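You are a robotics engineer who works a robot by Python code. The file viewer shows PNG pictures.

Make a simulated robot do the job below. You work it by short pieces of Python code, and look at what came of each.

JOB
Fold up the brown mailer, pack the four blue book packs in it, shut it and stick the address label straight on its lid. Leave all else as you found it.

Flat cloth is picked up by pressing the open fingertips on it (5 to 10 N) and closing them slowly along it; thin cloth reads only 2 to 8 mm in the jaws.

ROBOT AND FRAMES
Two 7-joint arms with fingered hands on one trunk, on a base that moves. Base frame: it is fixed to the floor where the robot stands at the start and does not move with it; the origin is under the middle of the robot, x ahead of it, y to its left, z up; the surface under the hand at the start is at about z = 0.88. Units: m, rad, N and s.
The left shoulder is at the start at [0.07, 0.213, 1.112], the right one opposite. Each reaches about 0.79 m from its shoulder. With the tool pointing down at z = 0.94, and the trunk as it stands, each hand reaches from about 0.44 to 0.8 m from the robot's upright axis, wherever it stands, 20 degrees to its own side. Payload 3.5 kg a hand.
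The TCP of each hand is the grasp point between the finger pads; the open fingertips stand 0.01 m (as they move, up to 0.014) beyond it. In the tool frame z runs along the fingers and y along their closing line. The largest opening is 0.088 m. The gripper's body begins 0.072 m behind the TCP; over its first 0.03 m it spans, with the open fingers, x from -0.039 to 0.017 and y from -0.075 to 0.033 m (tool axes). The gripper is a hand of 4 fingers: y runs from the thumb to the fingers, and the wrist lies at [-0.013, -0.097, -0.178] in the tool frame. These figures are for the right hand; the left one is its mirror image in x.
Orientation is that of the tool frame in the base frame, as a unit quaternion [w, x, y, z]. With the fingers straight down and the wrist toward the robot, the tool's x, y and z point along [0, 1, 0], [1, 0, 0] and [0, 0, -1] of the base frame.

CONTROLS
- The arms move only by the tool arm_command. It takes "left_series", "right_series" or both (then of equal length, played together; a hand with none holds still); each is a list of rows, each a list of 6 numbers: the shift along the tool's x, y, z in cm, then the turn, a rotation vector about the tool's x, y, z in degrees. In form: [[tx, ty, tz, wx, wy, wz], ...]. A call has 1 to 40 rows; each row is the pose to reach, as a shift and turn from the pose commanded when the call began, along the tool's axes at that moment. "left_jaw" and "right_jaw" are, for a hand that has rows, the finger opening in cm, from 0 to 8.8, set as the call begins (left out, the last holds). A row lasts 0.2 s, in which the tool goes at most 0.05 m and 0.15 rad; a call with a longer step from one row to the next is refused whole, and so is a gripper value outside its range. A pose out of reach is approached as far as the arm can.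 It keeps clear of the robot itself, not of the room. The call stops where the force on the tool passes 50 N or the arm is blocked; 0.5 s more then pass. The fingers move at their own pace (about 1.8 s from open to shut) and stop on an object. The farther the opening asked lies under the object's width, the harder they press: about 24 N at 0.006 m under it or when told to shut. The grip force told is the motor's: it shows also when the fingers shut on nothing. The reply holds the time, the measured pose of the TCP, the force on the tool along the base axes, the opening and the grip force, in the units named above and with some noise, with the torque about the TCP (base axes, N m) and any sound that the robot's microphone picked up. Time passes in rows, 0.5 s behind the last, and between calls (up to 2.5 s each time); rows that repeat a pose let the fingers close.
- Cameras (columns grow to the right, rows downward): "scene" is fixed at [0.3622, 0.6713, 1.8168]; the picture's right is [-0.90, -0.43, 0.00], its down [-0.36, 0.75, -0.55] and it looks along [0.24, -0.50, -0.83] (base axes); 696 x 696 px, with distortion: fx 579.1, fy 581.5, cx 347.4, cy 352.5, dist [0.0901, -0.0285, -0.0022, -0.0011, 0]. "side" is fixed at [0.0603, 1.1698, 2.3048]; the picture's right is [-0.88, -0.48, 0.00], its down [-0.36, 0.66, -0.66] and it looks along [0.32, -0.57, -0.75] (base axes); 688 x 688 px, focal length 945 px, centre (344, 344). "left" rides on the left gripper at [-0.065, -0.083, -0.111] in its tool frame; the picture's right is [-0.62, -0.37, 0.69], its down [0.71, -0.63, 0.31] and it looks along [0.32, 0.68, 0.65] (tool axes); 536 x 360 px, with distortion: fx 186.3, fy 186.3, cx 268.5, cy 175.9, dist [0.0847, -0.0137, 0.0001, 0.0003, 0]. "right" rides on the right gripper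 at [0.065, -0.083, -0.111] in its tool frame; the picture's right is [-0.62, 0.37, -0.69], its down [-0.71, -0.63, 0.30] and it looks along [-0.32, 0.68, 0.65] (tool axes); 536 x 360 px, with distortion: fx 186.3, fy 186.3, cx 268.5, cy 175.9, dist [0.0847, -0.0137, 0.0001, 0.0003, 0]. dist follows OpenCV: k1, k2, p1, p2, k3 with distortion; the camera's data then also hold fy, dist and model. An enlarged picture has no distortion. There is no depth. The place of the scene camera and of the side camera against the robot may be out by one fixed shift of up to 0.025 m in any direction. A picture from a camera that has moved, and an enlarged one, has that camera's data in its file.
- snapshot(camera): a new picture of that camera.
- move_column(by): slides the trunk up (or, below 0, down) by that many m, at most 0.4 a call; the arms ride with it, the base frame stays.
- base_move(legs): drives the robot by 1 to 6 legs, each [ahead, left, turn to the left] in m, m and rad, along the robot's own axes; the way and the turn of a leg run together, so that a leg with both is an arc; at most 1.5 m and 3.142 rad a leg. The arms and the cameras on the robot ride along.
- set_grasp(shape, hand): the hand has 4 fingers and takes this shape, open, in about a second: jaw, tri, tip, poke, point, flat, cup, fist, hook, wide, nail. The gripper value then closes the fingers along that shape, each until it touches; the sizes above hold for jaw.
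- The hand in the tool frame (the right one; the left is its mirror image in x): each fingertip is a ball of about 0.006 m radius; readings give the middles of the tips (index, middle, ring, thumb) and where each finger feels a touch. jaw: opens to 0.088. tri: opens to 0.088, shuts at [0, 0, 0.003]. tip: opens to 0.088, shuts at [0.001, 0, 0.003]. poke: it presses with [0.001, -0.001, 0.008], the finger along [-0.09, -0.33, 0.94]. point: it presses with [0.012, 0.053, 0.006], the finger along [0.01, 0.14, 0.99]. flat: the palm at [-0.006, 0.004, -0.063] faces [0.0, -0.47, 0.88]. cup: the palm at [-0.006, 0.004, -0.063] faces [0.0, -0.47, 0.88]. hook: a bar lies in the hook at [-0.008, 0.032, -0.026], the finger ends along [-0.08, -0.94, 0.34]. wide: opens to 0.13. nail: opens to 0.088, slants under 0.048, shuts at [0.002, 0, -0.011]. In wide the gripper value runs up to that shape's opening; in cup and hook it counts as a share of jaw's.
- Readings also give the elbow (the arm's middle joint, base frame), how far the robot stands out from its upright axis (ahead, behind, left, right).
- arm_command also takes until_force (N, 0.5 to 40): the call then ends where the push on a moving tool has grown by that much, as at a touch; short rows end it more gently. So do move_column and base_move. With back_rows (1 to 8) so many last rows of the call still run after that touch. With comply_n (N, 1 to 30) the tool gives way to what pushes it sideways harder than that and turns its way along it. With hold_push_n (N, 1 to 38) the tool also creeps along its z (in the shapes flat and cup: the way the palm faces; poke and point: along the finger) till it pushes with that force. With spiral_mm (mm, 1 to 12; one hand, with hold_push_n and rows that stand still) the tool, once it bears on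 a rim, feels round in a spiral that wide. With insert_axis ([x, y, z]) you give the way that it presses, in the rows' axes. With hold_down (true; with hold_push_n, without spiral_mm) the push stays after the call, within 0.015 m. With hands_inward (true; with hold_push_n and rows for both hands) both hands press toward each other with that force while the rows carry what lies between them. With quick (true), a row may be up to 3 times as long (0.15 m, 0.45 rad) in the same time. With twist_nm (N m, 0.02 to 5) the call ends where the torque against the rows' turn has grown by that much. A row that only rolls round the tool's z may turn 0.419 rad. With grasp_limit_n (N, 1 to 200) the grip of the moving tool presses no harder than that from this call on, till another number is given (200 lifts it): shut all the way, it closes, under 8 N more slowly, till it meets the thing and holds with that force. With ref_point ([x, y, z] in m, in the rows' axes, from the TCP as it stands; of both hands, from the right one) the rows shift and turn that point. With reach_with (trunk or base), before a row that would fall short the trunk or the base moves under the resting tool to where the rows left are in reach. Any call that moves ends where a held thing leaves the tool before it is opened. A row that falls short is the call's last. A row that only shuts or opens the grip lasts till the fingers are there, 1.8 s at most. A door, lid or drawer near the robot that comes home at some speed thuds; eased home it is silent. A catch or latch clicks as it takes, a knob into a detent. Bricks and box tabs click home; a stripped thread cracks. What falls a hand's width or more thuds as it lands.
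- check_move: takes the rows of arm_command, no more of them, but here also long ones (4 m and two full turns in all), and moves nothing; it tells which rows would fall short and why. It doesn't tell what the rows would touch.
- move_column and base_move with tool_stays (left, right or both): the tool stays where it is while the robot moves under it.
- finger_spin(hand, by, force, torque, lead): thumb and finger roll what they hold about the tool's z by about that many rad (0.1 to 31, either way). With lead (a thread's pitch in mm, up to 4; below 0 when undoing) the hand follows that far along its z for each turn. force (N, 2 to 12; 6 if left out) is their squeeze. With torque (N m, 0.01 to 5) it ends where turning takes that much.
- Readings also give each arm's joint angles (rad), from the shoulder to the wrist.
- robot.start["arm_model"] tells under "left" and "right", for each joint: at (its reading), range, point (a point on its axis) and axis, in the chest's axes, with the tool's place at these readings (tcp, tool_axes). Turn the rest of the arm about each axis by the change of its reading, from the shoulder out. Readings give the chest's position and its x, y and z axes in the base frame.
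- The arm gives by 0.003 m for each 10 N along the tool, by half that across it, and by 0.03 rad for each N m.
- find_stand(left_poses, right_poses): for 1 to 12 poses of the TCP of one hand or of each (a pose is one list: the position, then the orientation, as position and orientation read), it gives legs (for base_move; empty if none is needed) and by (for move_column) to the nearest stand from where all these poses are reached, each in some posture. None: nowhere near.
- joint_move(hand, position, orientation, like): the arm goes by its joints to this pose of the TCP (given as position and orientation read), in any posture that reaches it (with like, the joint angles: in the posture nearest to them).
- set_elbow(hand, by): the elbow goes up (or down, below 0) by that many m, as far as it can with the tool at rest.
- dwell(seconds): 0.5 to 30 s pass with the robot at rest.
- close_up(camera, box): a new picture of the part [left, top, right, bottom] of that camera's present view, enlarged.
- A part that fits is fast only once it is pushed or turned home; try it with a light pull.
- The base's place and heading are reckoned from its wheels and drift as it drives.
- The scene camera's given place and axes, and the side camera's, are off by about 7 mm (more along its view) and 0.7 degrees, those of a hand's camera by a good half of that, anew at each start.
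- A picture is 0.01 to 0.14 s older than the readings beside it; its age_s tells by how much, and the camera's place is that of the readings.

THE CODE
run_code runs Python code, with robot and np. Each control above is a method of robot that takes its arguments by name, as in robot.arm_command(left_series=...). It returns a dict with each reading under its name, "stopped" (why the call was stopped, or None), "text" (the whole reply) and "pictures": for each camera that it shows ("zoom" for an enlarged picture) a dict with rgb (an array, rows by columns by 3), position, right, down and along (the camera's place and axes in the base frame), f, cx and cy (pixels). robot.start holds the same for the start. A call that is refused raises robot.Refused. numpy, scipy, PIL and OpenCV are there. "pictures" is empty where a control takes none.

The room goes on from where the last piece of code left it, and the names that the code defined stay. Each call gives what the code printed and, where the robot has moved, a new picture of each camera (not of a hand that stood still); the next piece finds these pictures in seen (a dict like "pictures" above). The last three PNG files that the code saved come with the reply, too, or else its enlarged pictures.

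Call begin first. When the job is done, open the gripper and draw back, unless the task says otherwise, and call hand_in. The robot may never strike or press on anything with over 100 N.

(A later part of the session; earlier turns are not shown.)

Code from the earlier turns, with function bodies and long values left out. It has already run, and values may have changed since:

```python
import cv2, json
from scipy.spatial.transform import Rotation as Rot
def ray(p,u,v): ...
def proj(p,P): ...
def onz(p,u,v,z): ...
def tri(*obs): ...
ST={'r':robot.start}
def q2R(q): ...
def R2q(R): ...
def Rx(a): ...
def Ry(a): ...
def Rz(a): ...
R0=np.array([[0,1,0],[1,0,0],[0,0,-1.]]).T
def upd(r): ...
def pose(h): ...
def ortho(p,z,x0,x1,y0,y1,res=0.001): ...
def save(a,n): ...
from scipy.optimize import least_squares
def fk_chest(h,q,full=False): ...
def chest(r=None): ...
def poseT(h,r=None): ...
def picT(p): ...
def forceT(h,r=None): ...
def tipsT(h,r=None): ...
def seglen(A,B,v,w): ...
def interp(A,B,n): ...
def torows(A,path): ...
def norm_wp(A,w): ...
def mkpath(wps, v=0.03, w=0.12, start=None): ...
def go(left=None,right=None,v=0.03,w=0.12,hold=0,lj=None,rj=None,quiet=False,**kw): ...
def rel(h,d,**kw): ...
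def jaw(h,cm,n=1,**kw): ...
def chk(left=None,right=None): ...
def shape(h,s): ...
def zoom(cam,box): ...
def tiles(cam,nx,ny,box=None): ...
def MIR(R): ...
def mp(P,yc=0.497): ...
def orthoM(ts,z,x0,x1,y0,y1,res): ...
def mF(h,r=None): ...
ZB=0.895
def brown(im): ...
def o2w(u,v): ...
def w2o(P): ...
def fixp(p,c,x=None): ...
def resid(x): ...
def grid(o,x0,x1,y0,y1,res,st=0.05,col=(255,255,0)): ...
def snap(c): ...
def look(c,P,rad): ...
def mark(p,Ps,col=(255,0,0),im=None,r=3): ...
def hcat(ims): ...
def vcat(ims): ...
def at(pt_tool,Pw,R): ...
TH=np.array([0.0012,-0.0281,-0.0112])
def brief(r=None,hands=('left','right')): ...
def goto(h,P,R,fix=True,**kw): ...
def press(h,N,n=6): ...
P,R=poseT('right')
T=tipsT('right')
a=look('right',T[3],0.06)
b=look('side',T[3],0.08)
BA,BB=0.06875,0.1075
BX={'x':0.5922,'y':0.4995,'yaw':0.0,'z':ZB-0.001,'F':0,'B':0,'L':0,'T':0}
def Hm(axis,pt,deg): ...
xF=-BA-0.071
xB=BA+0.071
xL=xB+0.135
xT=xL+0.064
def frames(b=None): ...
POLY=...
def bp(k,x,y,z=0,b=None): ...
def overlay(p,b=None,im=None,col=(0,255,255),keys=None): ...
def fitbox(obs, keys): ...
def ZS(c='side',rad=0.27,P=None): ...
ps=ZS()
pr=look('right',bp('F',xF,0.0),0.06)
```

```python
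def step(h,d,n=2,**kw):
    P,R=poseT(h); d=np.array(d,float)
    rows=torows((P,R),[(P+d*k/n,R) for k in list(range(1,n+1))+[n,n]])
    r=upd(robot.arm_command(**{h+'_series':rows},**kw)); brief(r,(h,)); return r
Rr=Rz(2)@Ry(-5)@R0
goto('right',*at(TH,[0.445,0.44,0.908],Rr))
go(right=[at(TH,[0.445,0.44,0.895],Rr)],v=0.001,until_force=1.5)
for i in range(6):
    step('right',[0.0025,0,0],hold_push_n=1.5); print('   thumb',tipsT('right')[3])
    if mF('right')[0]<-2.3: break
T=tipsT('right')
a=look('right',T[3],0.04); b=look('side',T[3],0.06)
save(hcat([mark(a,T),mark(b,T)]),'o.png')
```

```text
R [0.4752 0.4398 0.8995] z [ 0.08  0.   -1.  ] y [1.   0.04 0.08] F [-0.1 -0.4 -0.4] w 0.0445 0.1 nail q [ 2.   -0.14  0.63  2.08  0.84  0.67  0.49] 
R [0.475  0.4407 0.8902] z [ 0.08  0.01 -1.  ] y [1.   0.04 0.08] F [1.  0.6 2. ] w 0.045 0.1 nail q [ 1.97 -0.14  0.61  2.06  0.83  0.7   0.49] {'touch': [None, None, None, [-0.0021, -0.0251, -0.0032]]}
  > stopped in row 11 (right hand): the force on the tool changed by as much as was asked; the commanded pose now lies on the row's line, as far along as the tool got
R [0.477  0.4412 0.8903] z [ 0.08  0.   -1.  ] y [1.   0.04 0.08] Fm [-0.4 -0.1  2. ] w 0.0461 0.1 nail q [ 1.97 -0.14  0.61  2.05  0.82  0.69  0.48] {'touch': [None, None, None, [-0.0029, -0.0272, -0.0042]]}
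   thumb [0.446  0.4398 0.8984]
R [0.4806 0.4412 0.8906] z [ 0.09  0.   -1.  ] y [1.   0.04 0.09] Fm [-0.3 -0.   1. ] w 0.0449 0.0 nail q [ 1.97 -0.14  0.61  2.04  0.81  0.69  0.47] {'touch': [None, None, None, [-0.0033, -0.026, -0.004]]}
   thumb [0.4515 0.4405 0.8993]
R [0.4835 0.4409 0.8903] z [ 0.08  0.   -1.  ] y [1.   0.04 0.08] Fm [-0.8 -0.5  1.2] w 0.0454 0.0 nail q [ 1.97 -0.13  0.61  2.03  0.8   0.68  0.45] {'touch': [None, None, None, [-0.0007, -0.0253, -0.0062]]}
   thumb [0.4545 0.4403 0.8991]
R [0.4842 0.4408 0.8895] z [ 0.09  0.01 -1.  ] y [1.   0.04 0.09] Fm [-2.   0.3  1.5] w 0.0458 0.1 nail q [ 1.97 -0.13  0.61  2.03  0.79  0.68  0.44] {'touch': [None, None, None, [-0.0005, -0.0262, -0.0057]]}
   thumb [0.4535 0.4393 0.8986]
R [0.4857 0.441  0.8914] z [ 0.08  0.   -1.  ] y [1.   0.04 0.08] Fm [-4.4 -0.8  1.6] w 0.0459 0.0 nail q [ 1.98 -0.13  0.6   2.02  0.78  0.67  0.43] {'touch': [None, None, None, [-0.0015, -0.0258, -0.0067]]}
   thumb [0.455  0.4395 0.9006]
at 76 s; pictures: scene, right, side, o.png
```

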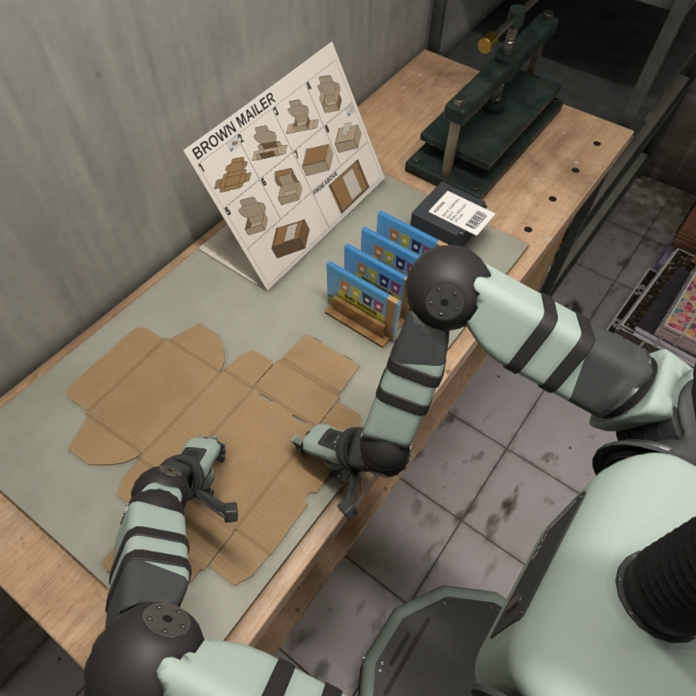

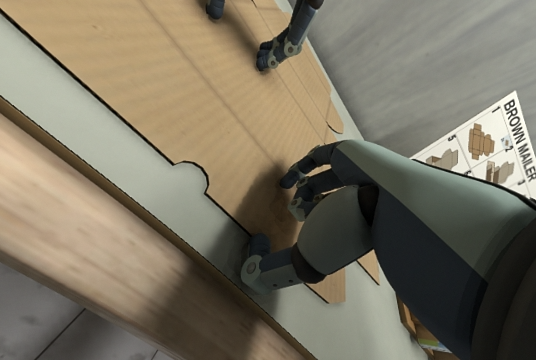

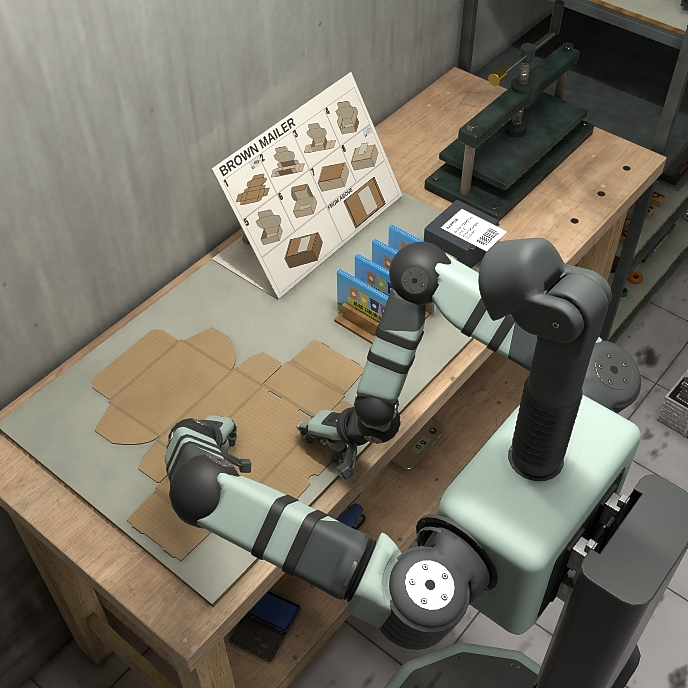

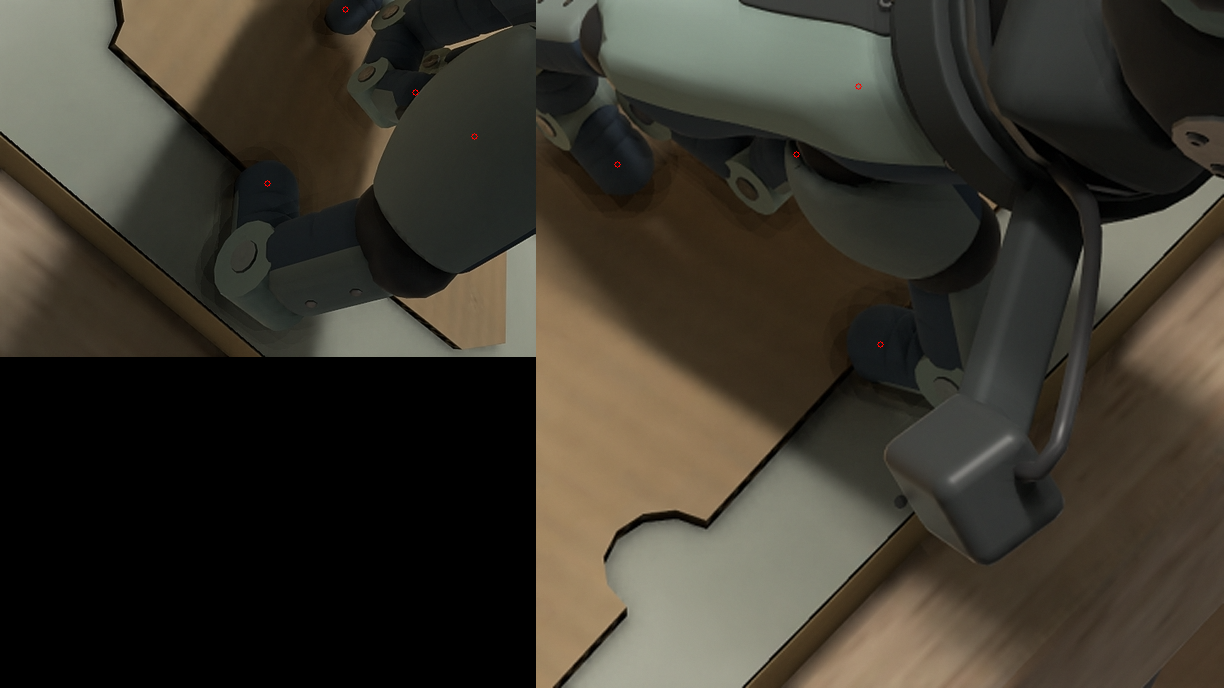

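```python
ims=[]
for i in range(4):
    step('right',[0.0004+0.0002*i,0,0.0025]); print('   thumb',tipsT('right')[3])
    a=look('side',bp('F',xF,-0.02),0.05); ims.append(cv2.resize(a['rgb'],(480,480)))
save(hcat(ims),'o.png')
```

```text
R [0.4863 0.4394 0.8925] z [ 0.09  0.   -1.  ] y [1.   0.04 0.09] Fm [-3.6 -1.2 -0.6] w 0.0448 0.0 nail q [ 1.98 -0.12  0.6   2.03  0.78  0.67  0.43] {'touch': [None, None, None, [-0.0029, -0.0255, -0.0055]]}
   thumb [0.4579 0.4382 0.9023]
R [0.4878 0.4395 0.8954] z [ 0.09  0.   -1.  ] y [1.   0.04 0.09] Fm [-2.7 -1.  -0.8] w 0.0448 0.2 nail q [ 1.99 -0.12  0.61  2.03  0.78  0.67  0.43] {'touch': [None, None, None, [-0.0027, -0.0245, -0.0037]]}
   thumb [0.4584 0.4399 0.9048]
R [0.4895 0.4407 0.8984] z [ 0.09  0.01 -1.  ] y [1.   0.04 0.09] Fm [-0.2 -0.2  0.1] w 0.0455 0.1 nail q [ 2.   -0.12  0.61  2.03  0.78  0.66  0.43] 
   thumb [0.4581 0.4406 0.9067]
R [0.4911 0.4422 0.9019] z [ 0.08  0.   -1.  ] y [1.   0.04 0.08] Fm [ 0.5 -0.  -0.3] w 0.0455 0.1 nail q [ 2.01 -0.12  0.61  2.03  0.78  0.65  0.42] 
   thumb [0.4598 0.4421 0.9103]
at 81 s; pictures: scene, right, side, o.png
```

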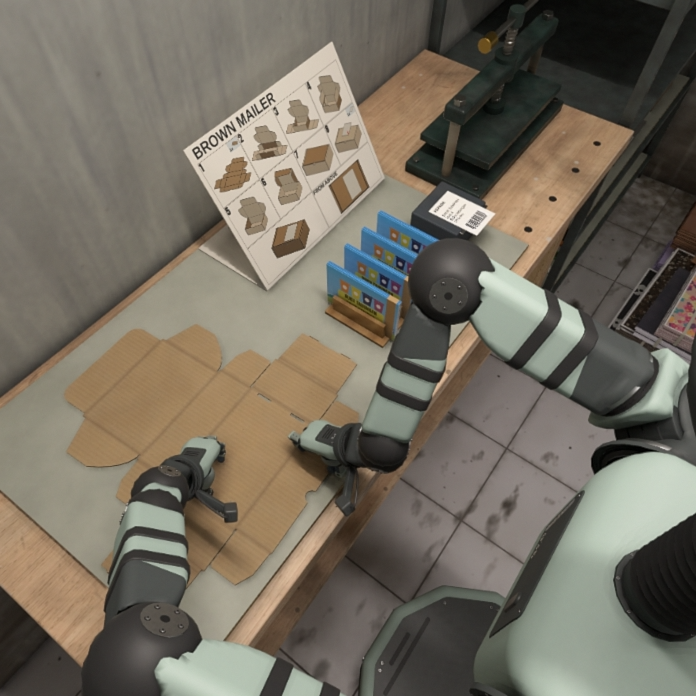

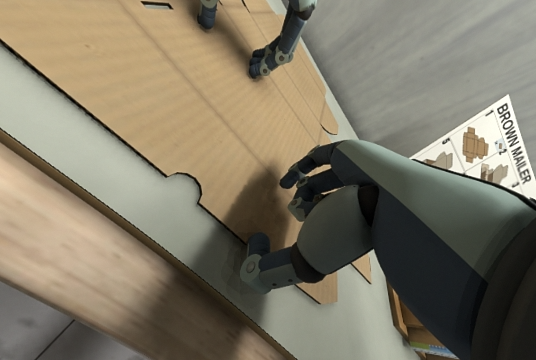

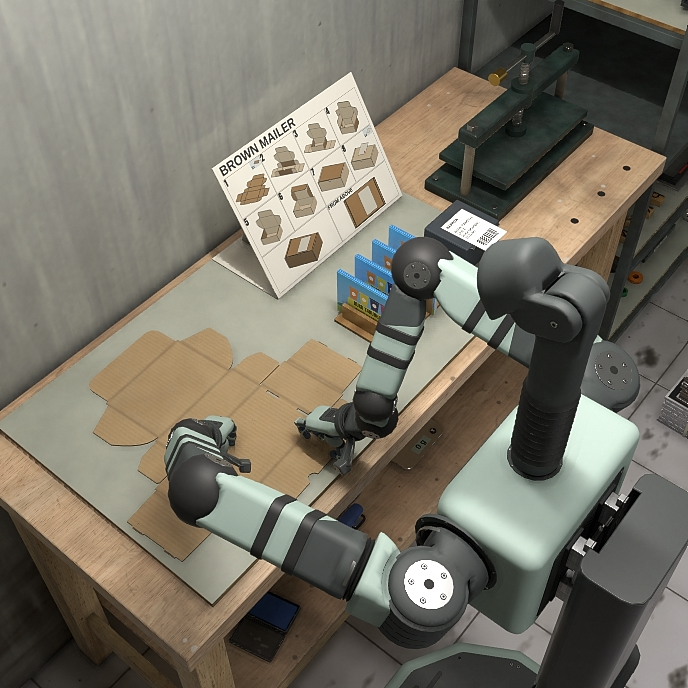

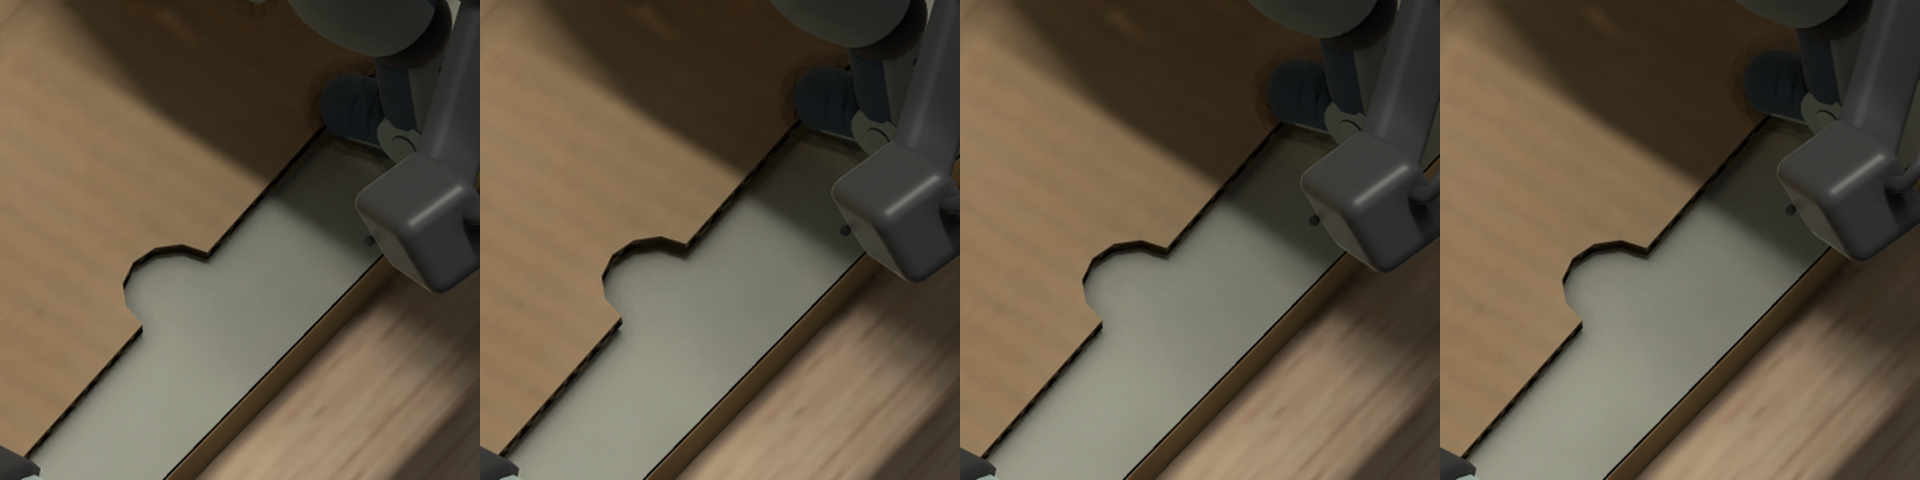

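```python
rel('left',[0,0,0.04],v=0.01)
go(left=[([0.58,0.70,1.04],Rz(-20)@Ry(10)@R0)],right=[(poseT('right')[0]+[0,0,0.05],None),([0.58,0.30,1.04],Rz(20)@Ry(10)@R0)])
r=upd(robot.base_move(legs=[[-0.08,0,0]])); brief(r); print(r['robot x, y, heading'])
DR={'R':np.eye(3),'t':np.zeros(3)}
_fix0=fixp
def fixp(p,c,x=None):
    q=_fix0(p,c,x)
    if c in('side','scene'):
        q['position']=DR['R']@q['position']+DR['t']
        for k in('right','down','along'): q[k]=DR['R']@q[k]
    return q
def register(featP,z,hands=('left','right'),apply=True,feature=brown):
    featP=np.array(featP); res=0.0005; x0,x1,y0,y1=featP[:,0].min()-0.04,featP[:,0].max()+0.04,featP[:,1].min()-0.04,featP[:,1].max()+0.04
    ref=feature(orthoM([look('side',[(x0+x1)/2,(y0+y1)/2,z],0.55*max(x1-x0,y1-y0))],z,x0,x1,y0,y1,res)); A=[];Bq=[];hs=[]
    for h in hands:
        o=orthoM([fixp(t,h) for t in tiles(h,2,2)],z,x0,x1,y0,y1,res); b=feature(o)
        for P in featP:
            u,v=int(round((y1-P[1])/res)),int(round((x1-P[0])/res)); hw=36; sw=30
            T=ref[v-hw:v+hw+1,u-hw:u+hw+1]; S=b[v-hw-sw:v+hw+sw+1,u-hw-sw:u+hw+sw+1]
            m=cv2.matchTemplate(S,T,cv2.TM_CCOEFF_NORMED); _,mx,_,(a,c)=cv2.minMaxLoc(m); uu,vv=u+a-sw,v+c-sw
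            if mx>0.9 and (o[vv-hw:vv+hw+1,uu-hw:uu+hw+1].sum(2)<5).mean()<0.001 and 0<a<2*sw and 0<c<2*sw:
                A.append([x1-v*res,y1-u*res]); Bq.append([x1-vv*res,y1-uu*res]); hs.append(h)
    A=np.array(A);Bq=np.array(Bq);hs=np.array(hs); c=A.mean(0)
    f=lambda x:((A-c)@Rz(x[2])[:2,:2].T+c+x[:2]-Bq).ravel()*1000
    s=least_squares(f,[0,0,0],loss='soft_l1',x_scale=[.001,.001,.1]); e=s.fun.reshape(-1,2)
    print('n',len(A),'shift mm',s.x[:2]*1000,'deg',s.x[2],{h:np.median(e[hs==h],0).round(1) for h in hands if (hs==h).any()},'mad',np.median(abs(e)))
    if apply:
        R=Rz(s.x[2]); c3=np.r_[c,0]; t=c3+np.r_[s.x[:2],0]-R@c3
        DR['t']=R@DR['t']+t; DR['R']=R@DR['R']
ps=ZS(rad=0.3); save(overlay(ps),'o.png')
```

```text
L [0.6056 0.5636 0.9366] z [-0.  0. -1.] y [ 0.5  -0.87 -0.  ] F [-0.7  0.5  0. ] w 0.0492 0.0 jaw q [ 1.9   0.32  0.61  1.42  0.08 -0.3  -1.25] 
L [0.5789 0.6997 1.0416] z [-0.16  0.06 -0.98] y [ 0.93 -0.34 -0.17] F [0.5 0.3 0. ] w 0.0492 0.0 jaw q [ 2.33  0.53  0.55  1.72  0.55 -0.22 -0.75] 
R [0.578  0.2997 1.0386] z [-0.16 -0.06 -0.98] y [ 0.93  0.33 -0.17] F [-0.8 -0.7 -0.1] w 0.0455 0.2 nail q [ 2.38  0.42  0.44  1.75  0.42 -0.21 -0.62] 
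L [0.4981 0.699  1.0428] z [-0.16  0.06 -0.99] y [ 0.93 -0.34 -0.17] F [-0.3 -0.3  1.1] w 0.0492 0.1 jaw q [ 2.32  0.53  0.55  1.71  0.54 -0.22 -0.75] 
R [0.4972 0.2996 1.0391] z [-0.16 -0.06 -0.98] y [ 0.93  0.33 -0.17] F [-1.1  0.2  0.6] w 0.0455 0.1 nail q [ 2.37  0.42  0.44  1.75  0.42 -0.22 -0.62] 
[0.0375, 0.4877, -0.174]
at 87 s; pictures: scene, right, left, side, o.png
```

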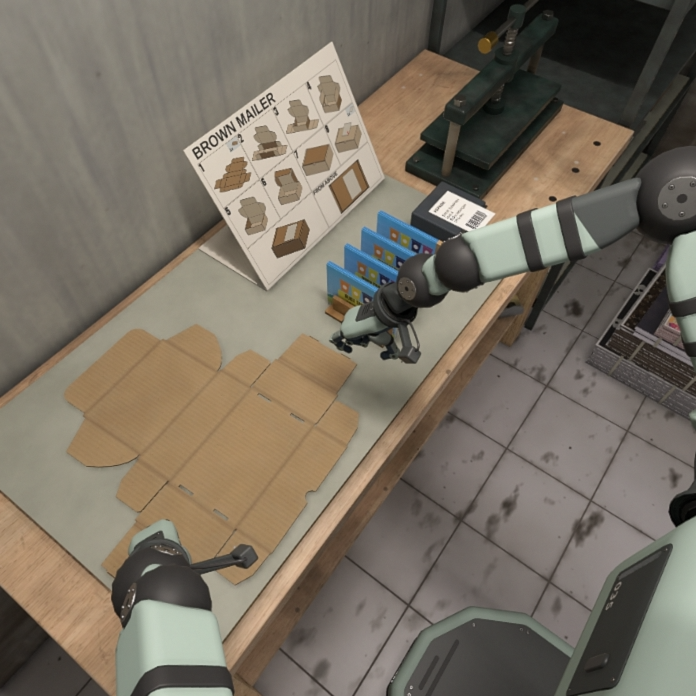

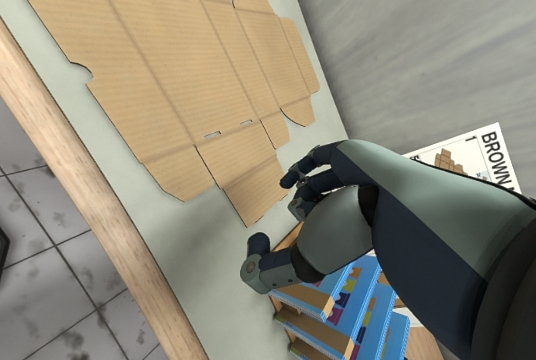

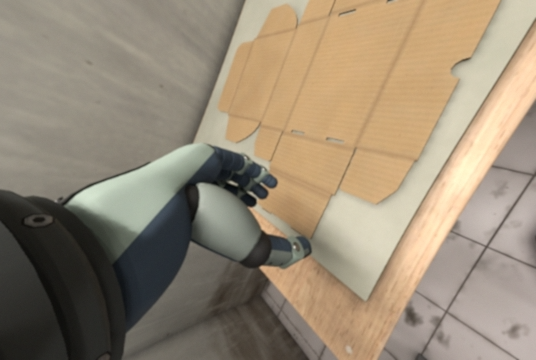

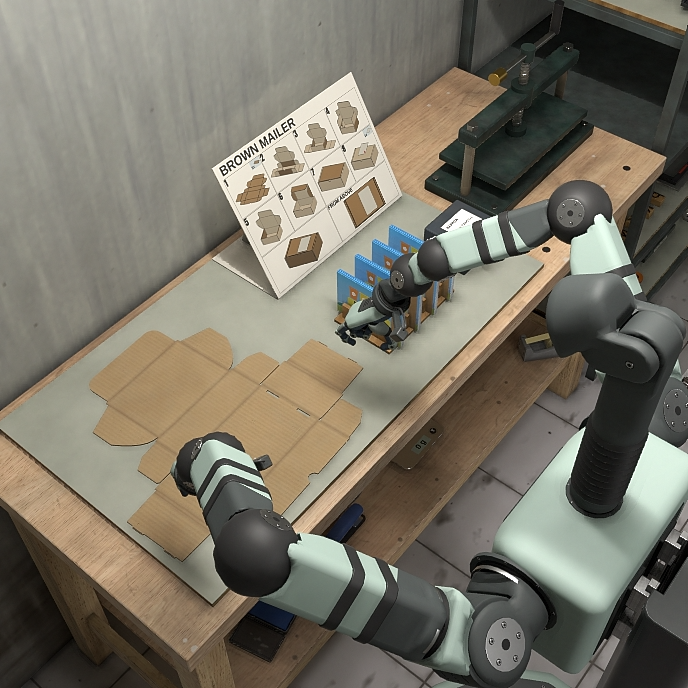

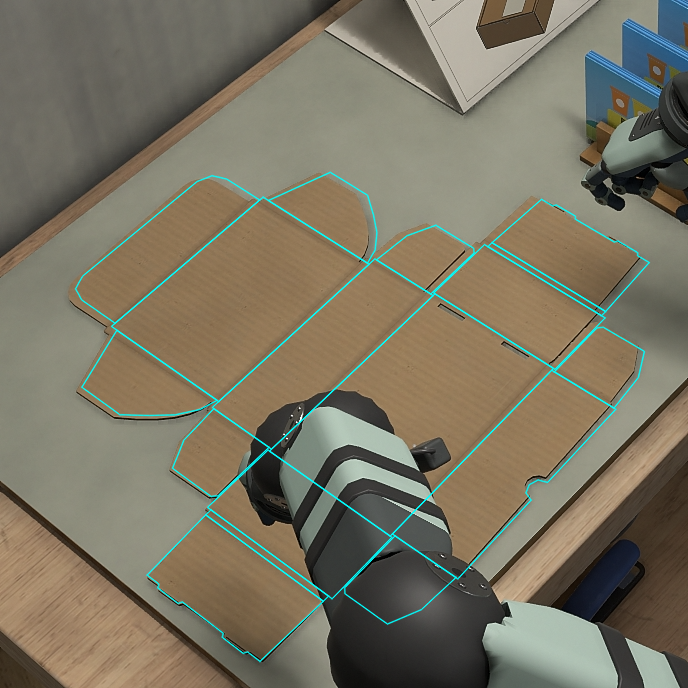

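```python
from scipy.ndimage import map_coordinates, gaussian_filter
def autofit(pics,keys,panels=None,rads=(14,8,4),quiet=False):
    Q=[]
    for k,L in POLY.items():
        if panels and k not in panels: continue
        L=np.array(L+[L[0]])
        for i in range(len(L)-1):
            n=int(np.linalg.norm(L[i+1]-L[i])/0.004)
            for t in (np.arange(n)+0.5)/max(n,1): Q.append((k,L[i]+(L[i+1]-L[i])*t,(L[i+1]-L[i])/np.linalg.norm(L[i+1]-L[i])))
    ks=np.array([q[0] for q in Q]); A=np.array([[*q[1],0.0003,1] for q in Q]); D=np.array([[*q[2],0,0] for q in Q])
    def W(b,A):
        f=frames(b); out=np.zeros((len(A),3))
        for k in set(ks): out[ks==k]=(A[ks==k]@f[k].T)[:,:3]
        return out
    Bs=[gaussian_filter(brown(p['rgb']).astype(float),0.7) for p in pics]
    for rad in rads:
        M=[]
        for p,Bi in zip(pics,Bs):
            Pw=W(BX,A); uv=proj(p,Pw); tv=proj(p,W(BX,A+D*0.001))-uv; tv/=np.linalg.norm(tv,axis=1,keepdims=True)+1e-9; nv=np.c_[-tv[:,1],tv[:,0]]
            s=np.arange(-rad-3,rad+3.01,0.5); X=uv[:,None]+nv[:,None]*s[None,:,None]
            V=map_coordinates(Bi,[X[...,1],X[...,0]],order=1,cval=np.nan); G=abs(V[:,6:]-V[:,:-6]); ok=~np.isnan(G).any(1); G=np.nan_to_num(G)
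            wide=abs(np.nan_to_num(V[:,:4].mean(1)-V[:,-4:].mean(1)))
            j=G.argmax(1); ok&=(G.max(1)>0.5)&(wide>0.6)&((Pw-p['position'])@p['along']>0.02)
            M.append((p,ok,uv+nv*s[3:-3][j][:,None],nv,np.linalg.norm(Pw-p['position'],axis=1)/p['f']*1000))
        def f(x):
            b=dict(BX); b.update(zip(keys,x)); Pw=W(b,A)
            return np.concatenate([(((proj(p,Pw)-t)*nv).sum(1)*sc)[ok] for p,ok,t,nv,sc in M])
        s_=least_squares(f,[BX[k] for k in keys],x_scale=[0.001 if k in 'xyz' else 1 for k in keys],loss='cauchy',f_scale=max(0.7,rad/6)); BX.update(zip(keys,[float(a) for a in s_.x]))
    if not quiet: print({k:round(BX[k],4) for k in keys},'n',len(s_.fun),'mad',np.median(abs(s_.fun)).round(2))
autofit([ps],['x','y','yaw'])
fp=[bp(k,*q) for k,q in [('R2r',(.0635,-.255)),('R2r',(-.0635,-.255)),('R2l',(.0635,.255)),('R2l',(-.0635,.255)),('F',(xF,0)),('eFr',(-BA-.053,-.17)),('eBr',(BA+.053,-.17)),('eBl',(BA+.053,.17)),('base',(.036,-.101)),('base',(-.036,-.101)),('Dl',(xB+.106,.159)),('Dr',(xB+.106,-.159)),('Dr',(xB+.002,-.1)),('Dl',(xB+.002,.1))]]
register(fp,ZB)
ps=ZS(rad=0.3); autofit([ps],['x','y','yaw']); save(overlay(ps),'o.png')
```

```text
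{'x': 0.5993, 'y': 0.5008, 'yaw': 3.1799} n 489 mad 0.36
n 13 shift mm [ 0.4556 -0.5322] deg -0.1002023270139301 {'left': array([ 0.8, -0.8]), 'right': array([-0.7,  0.1])} mad 0.9024895140806732
{'x': 0.5997, 'y': 0.5004, 'yaw': 3.0862} n 492 mad 0.35
at 87 s; pictures: o.png
```

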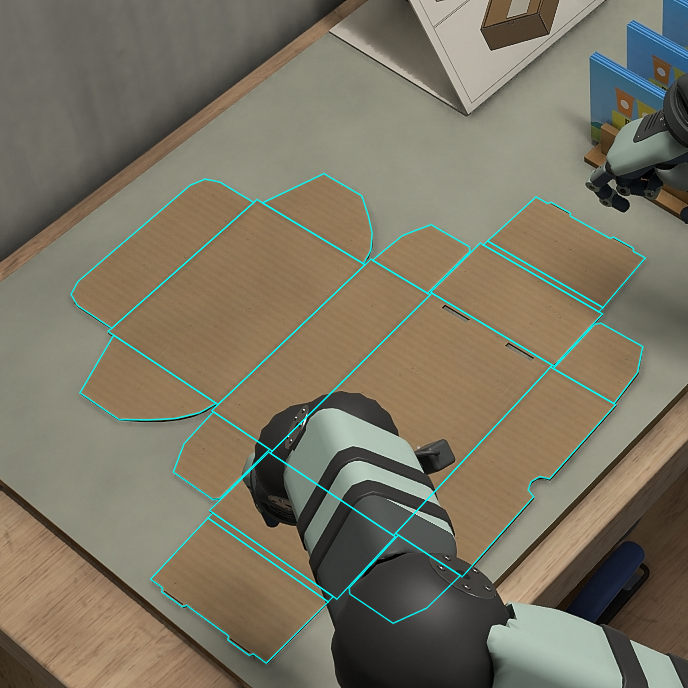

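```python
shape('right','jaw')
Rl=Rz(-55)@R0; Rr=Rz(20)@R0
PL=bp('base',0.025,0.06); PR=bp('base',0.025,-0.14)
go(left=[([PL[0],PL[1],0.93],Rl)],right=[([PR[0],PR[1],0.93],Rr)],lj=5,rj=5,hold=2)
go(left=[([PL[0],PL[1],0.895],Rl)],v=0.002,until_force=2)
go(right=[([PR[0],PR[1],0.895],Rr)],v=0.002,until_force=2)
r=upd(robot.arm_command(left_series=[[0]*6]*5,right_series=[[0]*6]*5,hold_push_n=4)); brief(r)
def slide(hands,x,y,yaw,N=4,v=0.008):
    c=np.array([BX['x'],BX['y'],0]); dR=Rz(yaw-BX['yaw']); c2=np.array([x,y,0]); w={}
    for h in hands:
        P,R=poseT(h); w[h]=[(dR@(P-c)+c2,dR@R)]
    r=go(**w,v=v,w=0.04,hold_push_n=N,hold=2); BX.update(x=x,y=y,yaw=yaw); return r
slide(('left','right'),0.515,0.5,0)
ps=ZS(rad=0.3); autofit([ps],['x','y','yaw']); save(overlay(ps),'o.png')
```

```text
R [0.4997 0.2994 1.0388] z [-0.16 -0.06 -0.98] y [ 0.93  0.33 -0.17] F [-0.6  0.3 -0.9] w 0.0775 0.0 jaw q [ 2.38  0.42  0.44  1.75  0.42 -0.21 -0.62] 
L [0.6222 0.5627 0.9329] z [ 0. -0. -1.] y [ 0.58 -0.82  0.  ] Fm [ 0.2 -0.1 -0.4] w 0.0492 0.1 jaw q [ 1.68  0.12  0.61  0.76  0.06 -0.6  -1.16] 
R [0.632  0.3617 0.9299] z [ 0.  0. -1.] y [0.94 0.34 0.  ] Fm [ 0.1 -0.2  0.1] w 0.0503 0.2 jaw q [ 1.82  0.17  0.5   1.07  0.21 -0.17 -0.63] 
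L [0.6191 0.5607 0.9047] z [ 0. -0. -1.] y [ 0.58 -0.82  0.  ] F [1.3 0.  0. ] w 0.0493 0.0 jaw q [ 1.6   0.1   0.6   0.7   0.03 -0.59 -1.16] {'touch': [None, None, None, [-0.0024, -0.0363, 0.0102]]}
  > stopped in row 16 (left hand): the force on the tool changed by as much as was asked; the commanded pose now lies on the row's line, as far along as the tool got
R [0.6318 0.3613 0.9055] z [ 0.  0. -1.] y [0.94 0.34 0.  ] F [0.1 0.6 0.6] w 0.0503 0.1 jaw q [ 1.75  0.15  0.48  1.02  0.18 -0.15 -0.64] {'touch': [None, [-0.0063, 0.0311, 0.0099], None, None]}
  > stopped in row 15 (right hand): the force on the tool changed by as much as was asked; the commanded pose now lies on the row's line, as far along as the tool got
L [0.619  0.5605 0.9051] z [ 0. -0. -1.] y [ 0.58 -0.82  0.  ] Fm [0.  0.3 3.3] w 0.0511 0.1 jaw q [ 1.59  0.09  0.6   0.68  0.03 -0.6  -1.16] {'touch': [None, [0.0076, 0.0313, 0.0097], None, [-0.003, -0.0351, 0.0095]]}
R [0.6318 0.361  0.9053] z [ 0.  0. -1.] y [0.94 0.34 0.  ] Fm [ 0.  -0.1  3.5] w 0.0493 0.0 jaw q [ 1.75  0.15  0.48  1.01  0.18 -0.16 -0.64] {'touch': [[0.0088, 0.0324, 0.0097], [-0.006, 0.0311, 0.01], None, [0.0037, -0.0352, 0.0101]]}
L [0.538  0.5602 0.9046] z [ 0.01 -0.   -1.  ] y [ 0.53 -0.85  0.01] Fm [ 1.4 -0.2  4.1] w 0.0496 0.0 jaw q [ 1.83  0.26  0.56  1.33  0.   -0.26 -1.2 ] {'touch': [None, [0.0056, 0.0305, 0.0101], None, [-0.0031, -0.0364, 0.0095]]}
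R [0.5412 0.3598 0.9054] z [ 0.  0. -1.] y [0.96 0.28 0.  ] Fm [ 1.1 -0.3  3.6] w 0.0536 10.7 jaw q [ 1.95  0.26  0.47  1.58  0.24  0.21 -0.54] {'touch': [None, [-0.0065, 0.0292, 0.0098], None, [0.0031, -0.0363, 0.0098]]}
{'x': 0.5062, 'y': 0.4981, 'yaw': 2.6353} n 94 mad 2.1
at 104 s; pictures: scene, right, left, side, o.png
```

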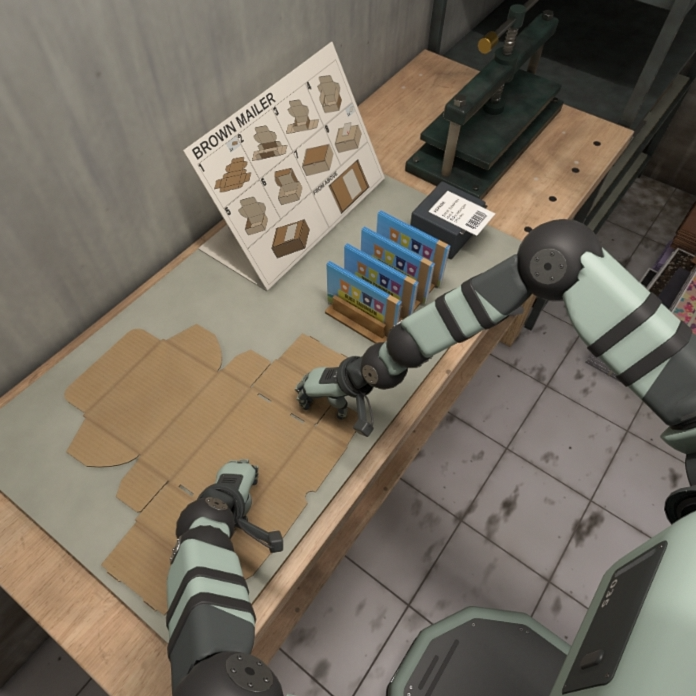

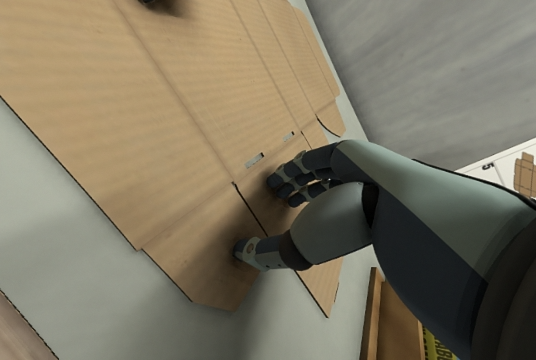

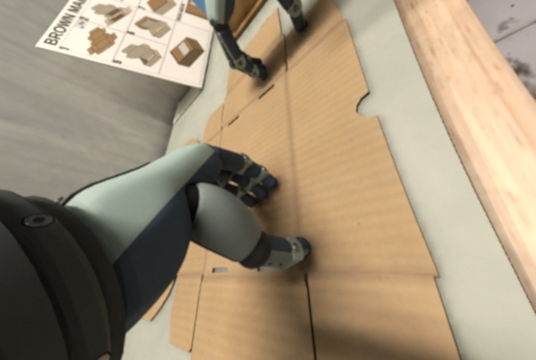

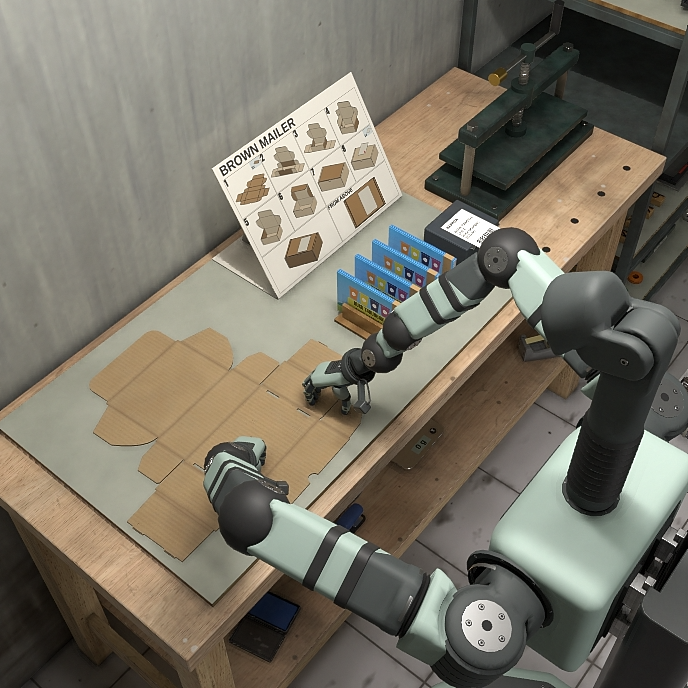

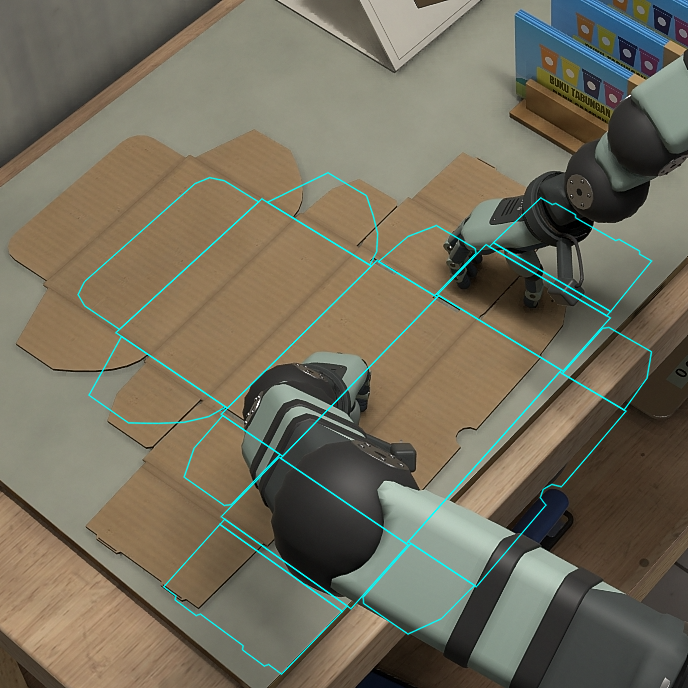

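```python
BX.update(x=0.5997,y=0.5004,yaw=3.09)
go(left=[poseT('left')[0]+[0,0,0.06]],right=[poseT('right')[0]+[0,0,0.06]],v=0.015)
go(left=[([0.52,0.66,1.0],Rz(-20)@R0)],right=[([0.56,0.42,1.0],R0)])
ims=[]
for s in ['poke','point','flat','hook']:
    shape('right',s); print(ST['r']['right_fingertips'])
    P=poseT('right')[0]; T=tipsT('right')
    b=look('side',P+[0,0,0.04],0.10); a=look('right',P+[0,0,0.0],0.08)
    ims.append(vcat([cv2.resize(mark(b,T),(480,480)),cv2.resize(mark(a,T),(480,320))]))
save(hcat(ims),'o.png')
```

```text
L [0.5383 0.5599 0.9133] z [ 0. -0. -1.] y [ 0.54 -0.84  0.  ] F [ 0.2  0.3 -0.7] w 0.0518 0.1 jaw q [ 1.85  0.26  0.55  1.35  0.01 -0.27 -1.19] 
R [0.5408 0.3604 0.9136] z [ 0.  0. -1.] y [0.96 0.28 0.  ] F [ 0.7  0.3 -0.2] w 0.0487 0.1 jaw q [ 1.98  0.27  0.47  1.6   0.25  0.2  -0.52] 
  > stopped in row 3 (right hand): the held thing left the tool; the commanded pose is now the measured one
L [0.5187 0.6588 1.0007] z [ 0.  0. -1.] y [ 0.94 -0.35  0.  ] F [-0.2  0.3  0. ] w 0.0518 0.1 jaw q [ 2.21  0.5   0.55  1.78  0.36  0.08 -0.7 ] 
R [0.5594 0.4214 0.9997] z [-0.01 -0.   -1.  ] y [ 1.    0.   -0.01] F [0.5 0.7 0.4] w 0.0487 0.1 jaw q [ 2.11  0.06  0.65  1.5   0.64  0.05 -0.09] 
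R [0.5592 0.4215 0.9999] z [-0. -0. -1.] y [ 1.  0. -0.] F [ 0.4 -0.1 -0.7] w 0.0 0.1 poke q [ 2.11  0.06  0.65  1.51  0.64  0.05 -0.09] 
[[0.0025, 0.0, 0.0022], [-0.0067, -0.0028, -0.035], [-0.0214, -0.0062, -0.0413], [0.0126, 0.0027, -0.0316]]
R [0.5592 0.4215 0.9999] z [-0. -0. -1.] y [ 1.  0. -0.] F [-0.   0.7 -0.6] w 0.0 0.0 point q [ 2.11  0.06  0.65  1.51  0.64  0.05 -0.09] 
[[0.0116, 0.0536, -0.0004], [-0.0075, -0.0063, -0.0462], [-0.0209, -0.0093, -0.0467], [0.0156, 0.0283, -0.022]]
R [0.5593 0.4215 0.9998] z [-0. -0. -1.] y [ 1.  0. -0.] F [ 0.1  0.7 -0.2] w 0.0806 0.1 flat q [ 2.11  0.06  0.65  1.51  0.64  0.05 -0.09] 
[[0.01, 0.0786, -0.0181], [-0.0091, 0.0822, -0.0107], [-0.0268, 0.0745, -0.0113], [0.0347, 0.0467, -0.0391]]
R [0.5592 0.4215 0.9999] z [-0. -0. -1.] y [ 1.  0. -0.] F [-0.1 -0.5 -0.2] w 0.0404 0.0 hook q [ 2.11  0.06  0.65  1.51  0.64  0.05 -0.09] 
[[0.0069, 0.0294, -0.0123], [-0.0095, 0.034, -0.0075], [-0.0239, 0.0281, -0.0122], [0.0406, 0.0413, -0.0348]]
at 112 s; pictures: scene, right, left, side, o.png
```

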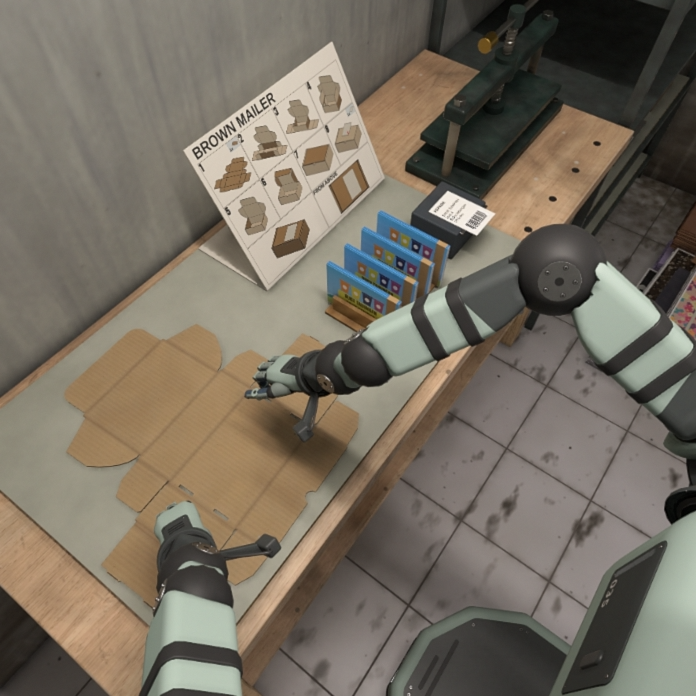

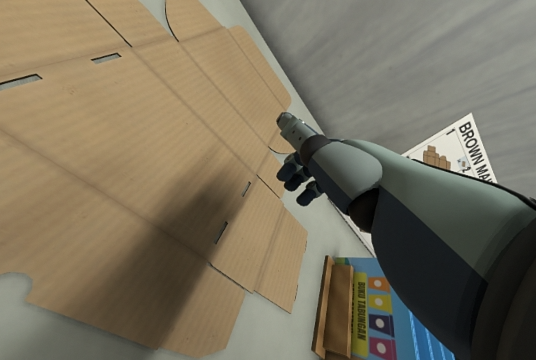

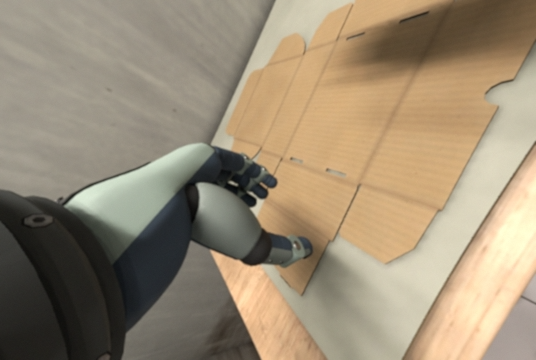

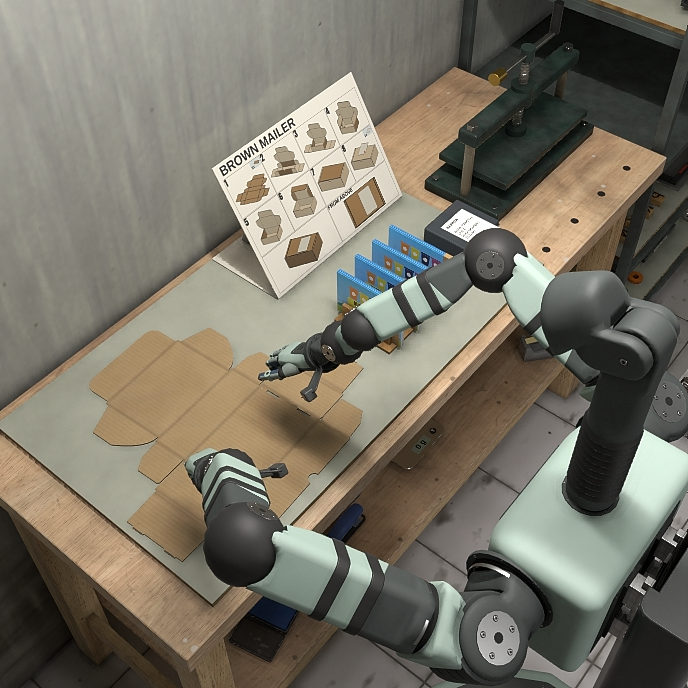

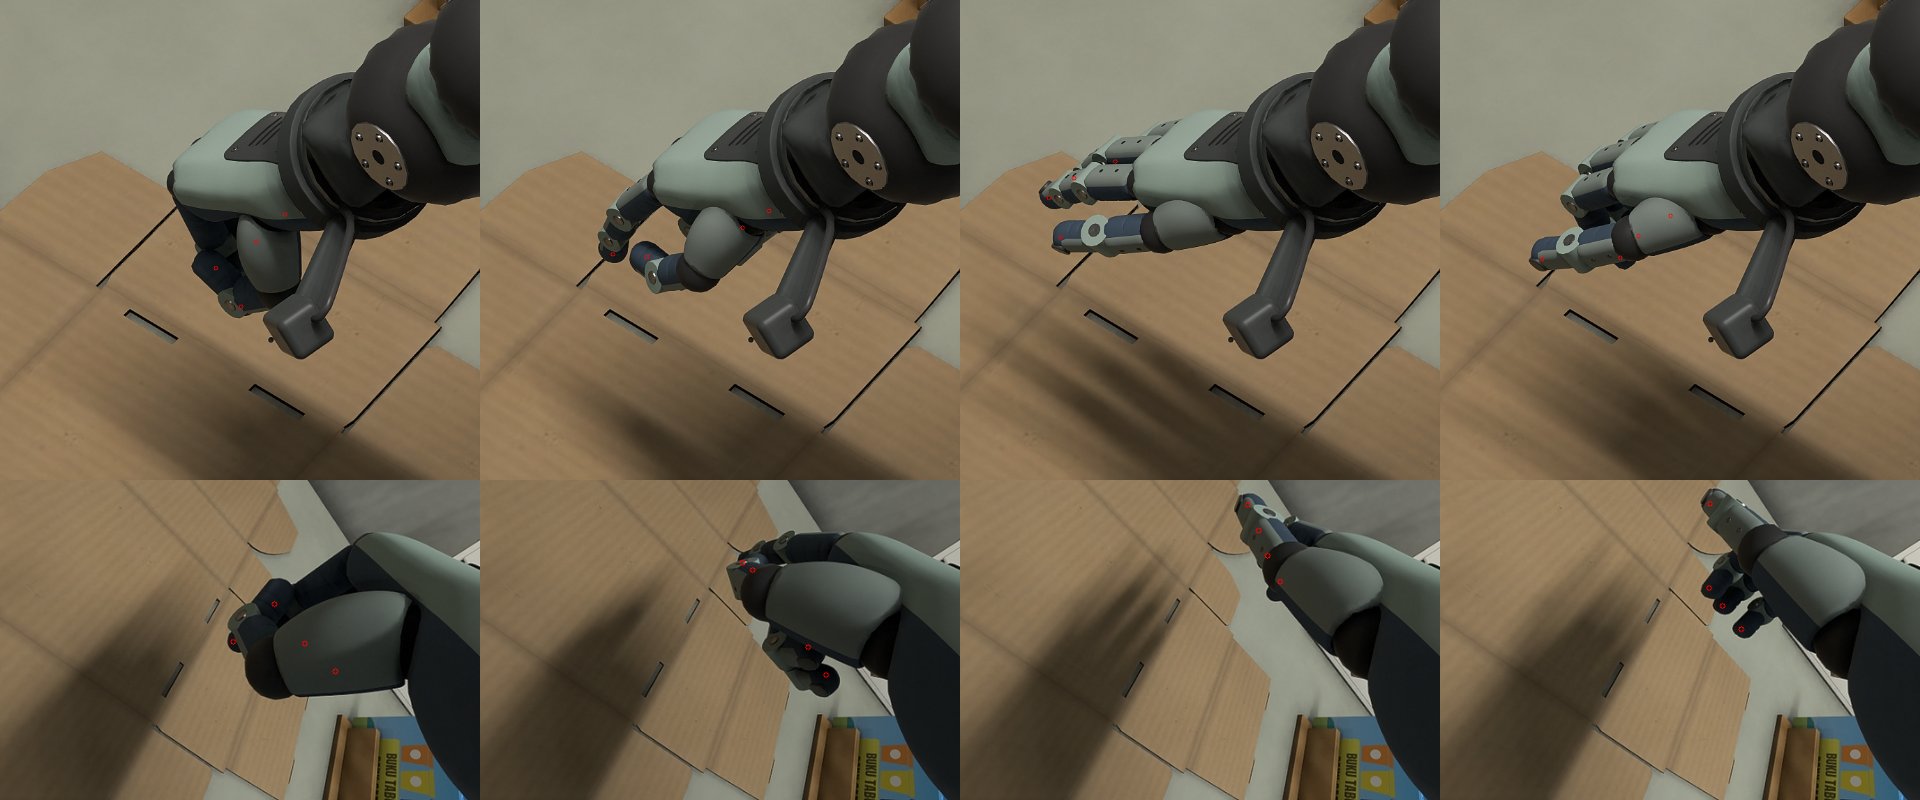

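```python
shape('right','flat'); shape('left','flat')
FLT={'right':np.array([-0.0091,0.0822,-0.0107]),'left':np.array([0.0091,0.0822,-0.0107])}
Rr=Rz(10)@Ry(8)@R0; Rl=MIR(Rr)
PL=bp('base',0.03,0.13); PR=bp('base',0.03,-0.13)
go(left=[at(FLT['left'],[PL[0],PL[1],0.92],Rl)],right=[at(FLT['right'],[PR[0],PR[1],0.92],Rr)],hold=2)
go(left=[at(FLT['left'],[PL[0],PL[1],0.89],Rl)],v=0.002,until_force=2)
go(right=[at(FLT['right'],[PR[0],PR[1],0.89],Rr)],v=0.002,until_force=2)
go(left=[poseT('left')[0]+[0,0,-0.002]],right=[poseT('right')[0]+[0,0,-0.002]],hold=2)
go(left=[poseT('left')[0]+[-0.02,0,0]],right=[poseT('right')[0]+[-0.02,0,0]],v=0.004,hold=2)
BX['x']-=0.015
ps=ZS(rad=0.3); autofit([ps],['x','y','yaw'],rads=(20,14,8,4)); save(overlay(ps),'o.png')
```

```text
R [0.5593 0.4215 0.9998] z [-0. -0. -1.] y [ 1.  0. -0.] F [-0.7  0.3 -0.9] w 0.0806 0.0 flat q [ 2.11  0.06  0.65  1.51  0.64  0.05 -0.09] 
L [0.519  0.6587 1.0008] z [-0. -0. -1.] y [ 0.94 -0.35  0.  ] F [-0.1 -0.7  0.5] w 0.0806 0.1 flat q [ 2.21  0.5   0.55  1.78  0.36  0.08 -0.7 ] 
L [0.5409 0.6385 0.9209] z [-0.14  0.03 -0.99] y [ 0.98 -0.16 -0.14] Fm [-0.  -0.1 -0.2] w 0.0806 0.1 flat q [ 1.95  0.28  0.58  1.48  0.46  0.02 -0.48] 
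R [0.554  0.3667 0.9218] z [-0.14 -0.02 -0.99] y [ 0.98  0.17 -0.14] Fm [ 0.2 -0.2  0. ] w 0.0 0.1 flat q [ 1.96  0.17  0.51  1.42  0.4  -0.04 -0.38] 
L [0.5383 0.6383 0.8938] z [-0.13  0.03 -0.99] y [ 0.98 -0.17 -0.14] F [-0.8 -0.8  1.8] w 0.0806 0.0 flat q [ 1.89  0.27  0.56  1.46  0.42  0.06 -0.5 ] {'touch': [None, [0.0086, 0.0906, -0.0129], None, None]}
  > stopped in row 16 (left hand): the force on the tool changed by as much as was asked; the commanded pose now lies on the row's line, as far along as the tool got
R [0.5537 0.367  0.8936] z [-0.13 -0.03 -0.99] y [ 0.98  0.17 -0.13] F [-0.3 -0.1  1.5] w 0.0 0.1 flat q [ 1.89  0.15  0.5   1.38  0.38  0.   -0.39] {'touch': [None, [-0.009, 0.0913, -0.0139], None, None]}
  > stopped in row 16 (right hand): the force on the tool changed by as much as was asked; the commanded pose now lies on the row's line, as far along as the tool got
L [0.5399 0.6375 0.8941] z [-0.12  0.02 -0.99] y [ 0.98 -0.17 -0.12] Fm [-0.8  0.1  3.8] w 0.0806 0.1 flat q [ 1.89  0.27  0.56  1.46  0.41  0.07 -0.5 ] {'touch': [None, [0.0088, 0.0879, -0.0115], None, None]}
R [0.5536 0.3681 0.894 ] z [-0.13 -0.02 -0.99] y [ 0.98  0.17 -0.13] Fm [-0.  -0.   2.6] w 0.0 0.1 flat q [ 1.88  0.15  0.49  1.38  0.38  0.   -0.39] {'touch': [[0.0099, 0.0772, -0.0123], [-0.0088, 0.0893, -0.0132], None, None]}
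L [0.5204 0.639  0.8934] z [-0.12  0.02 -0.99] y [ 0.98 -0.17 -0.13] Fm [1.  0.1 2.3] w 0.0806 0.1 flat q [ 1.92  0.3   0.56  1.57  0.42  0.13 -0.48] {'touch': [None, [0.0091, 0.0903, -0.0141], None, None]}
R [0.5341 0.3673 0.8949] z [-0.13 -0.02 -0.99] y [ 0.98  0.17 -0.13] Fm [ 1.6 -0.1  2.4] w 0.0 0.1 flat q [ 1.92  0.17  0.49  1.49  0.38  0.07 -0.36] {'touch': [None, [-0.0091, 0.0894, -0.0122], None, None]}
{'x': 0.5994, 'y': 0.5004, 'yaw': 3.0098} n 470 mad 0.47
at 126 s; pictures: scene, right, left, side, o.png
```

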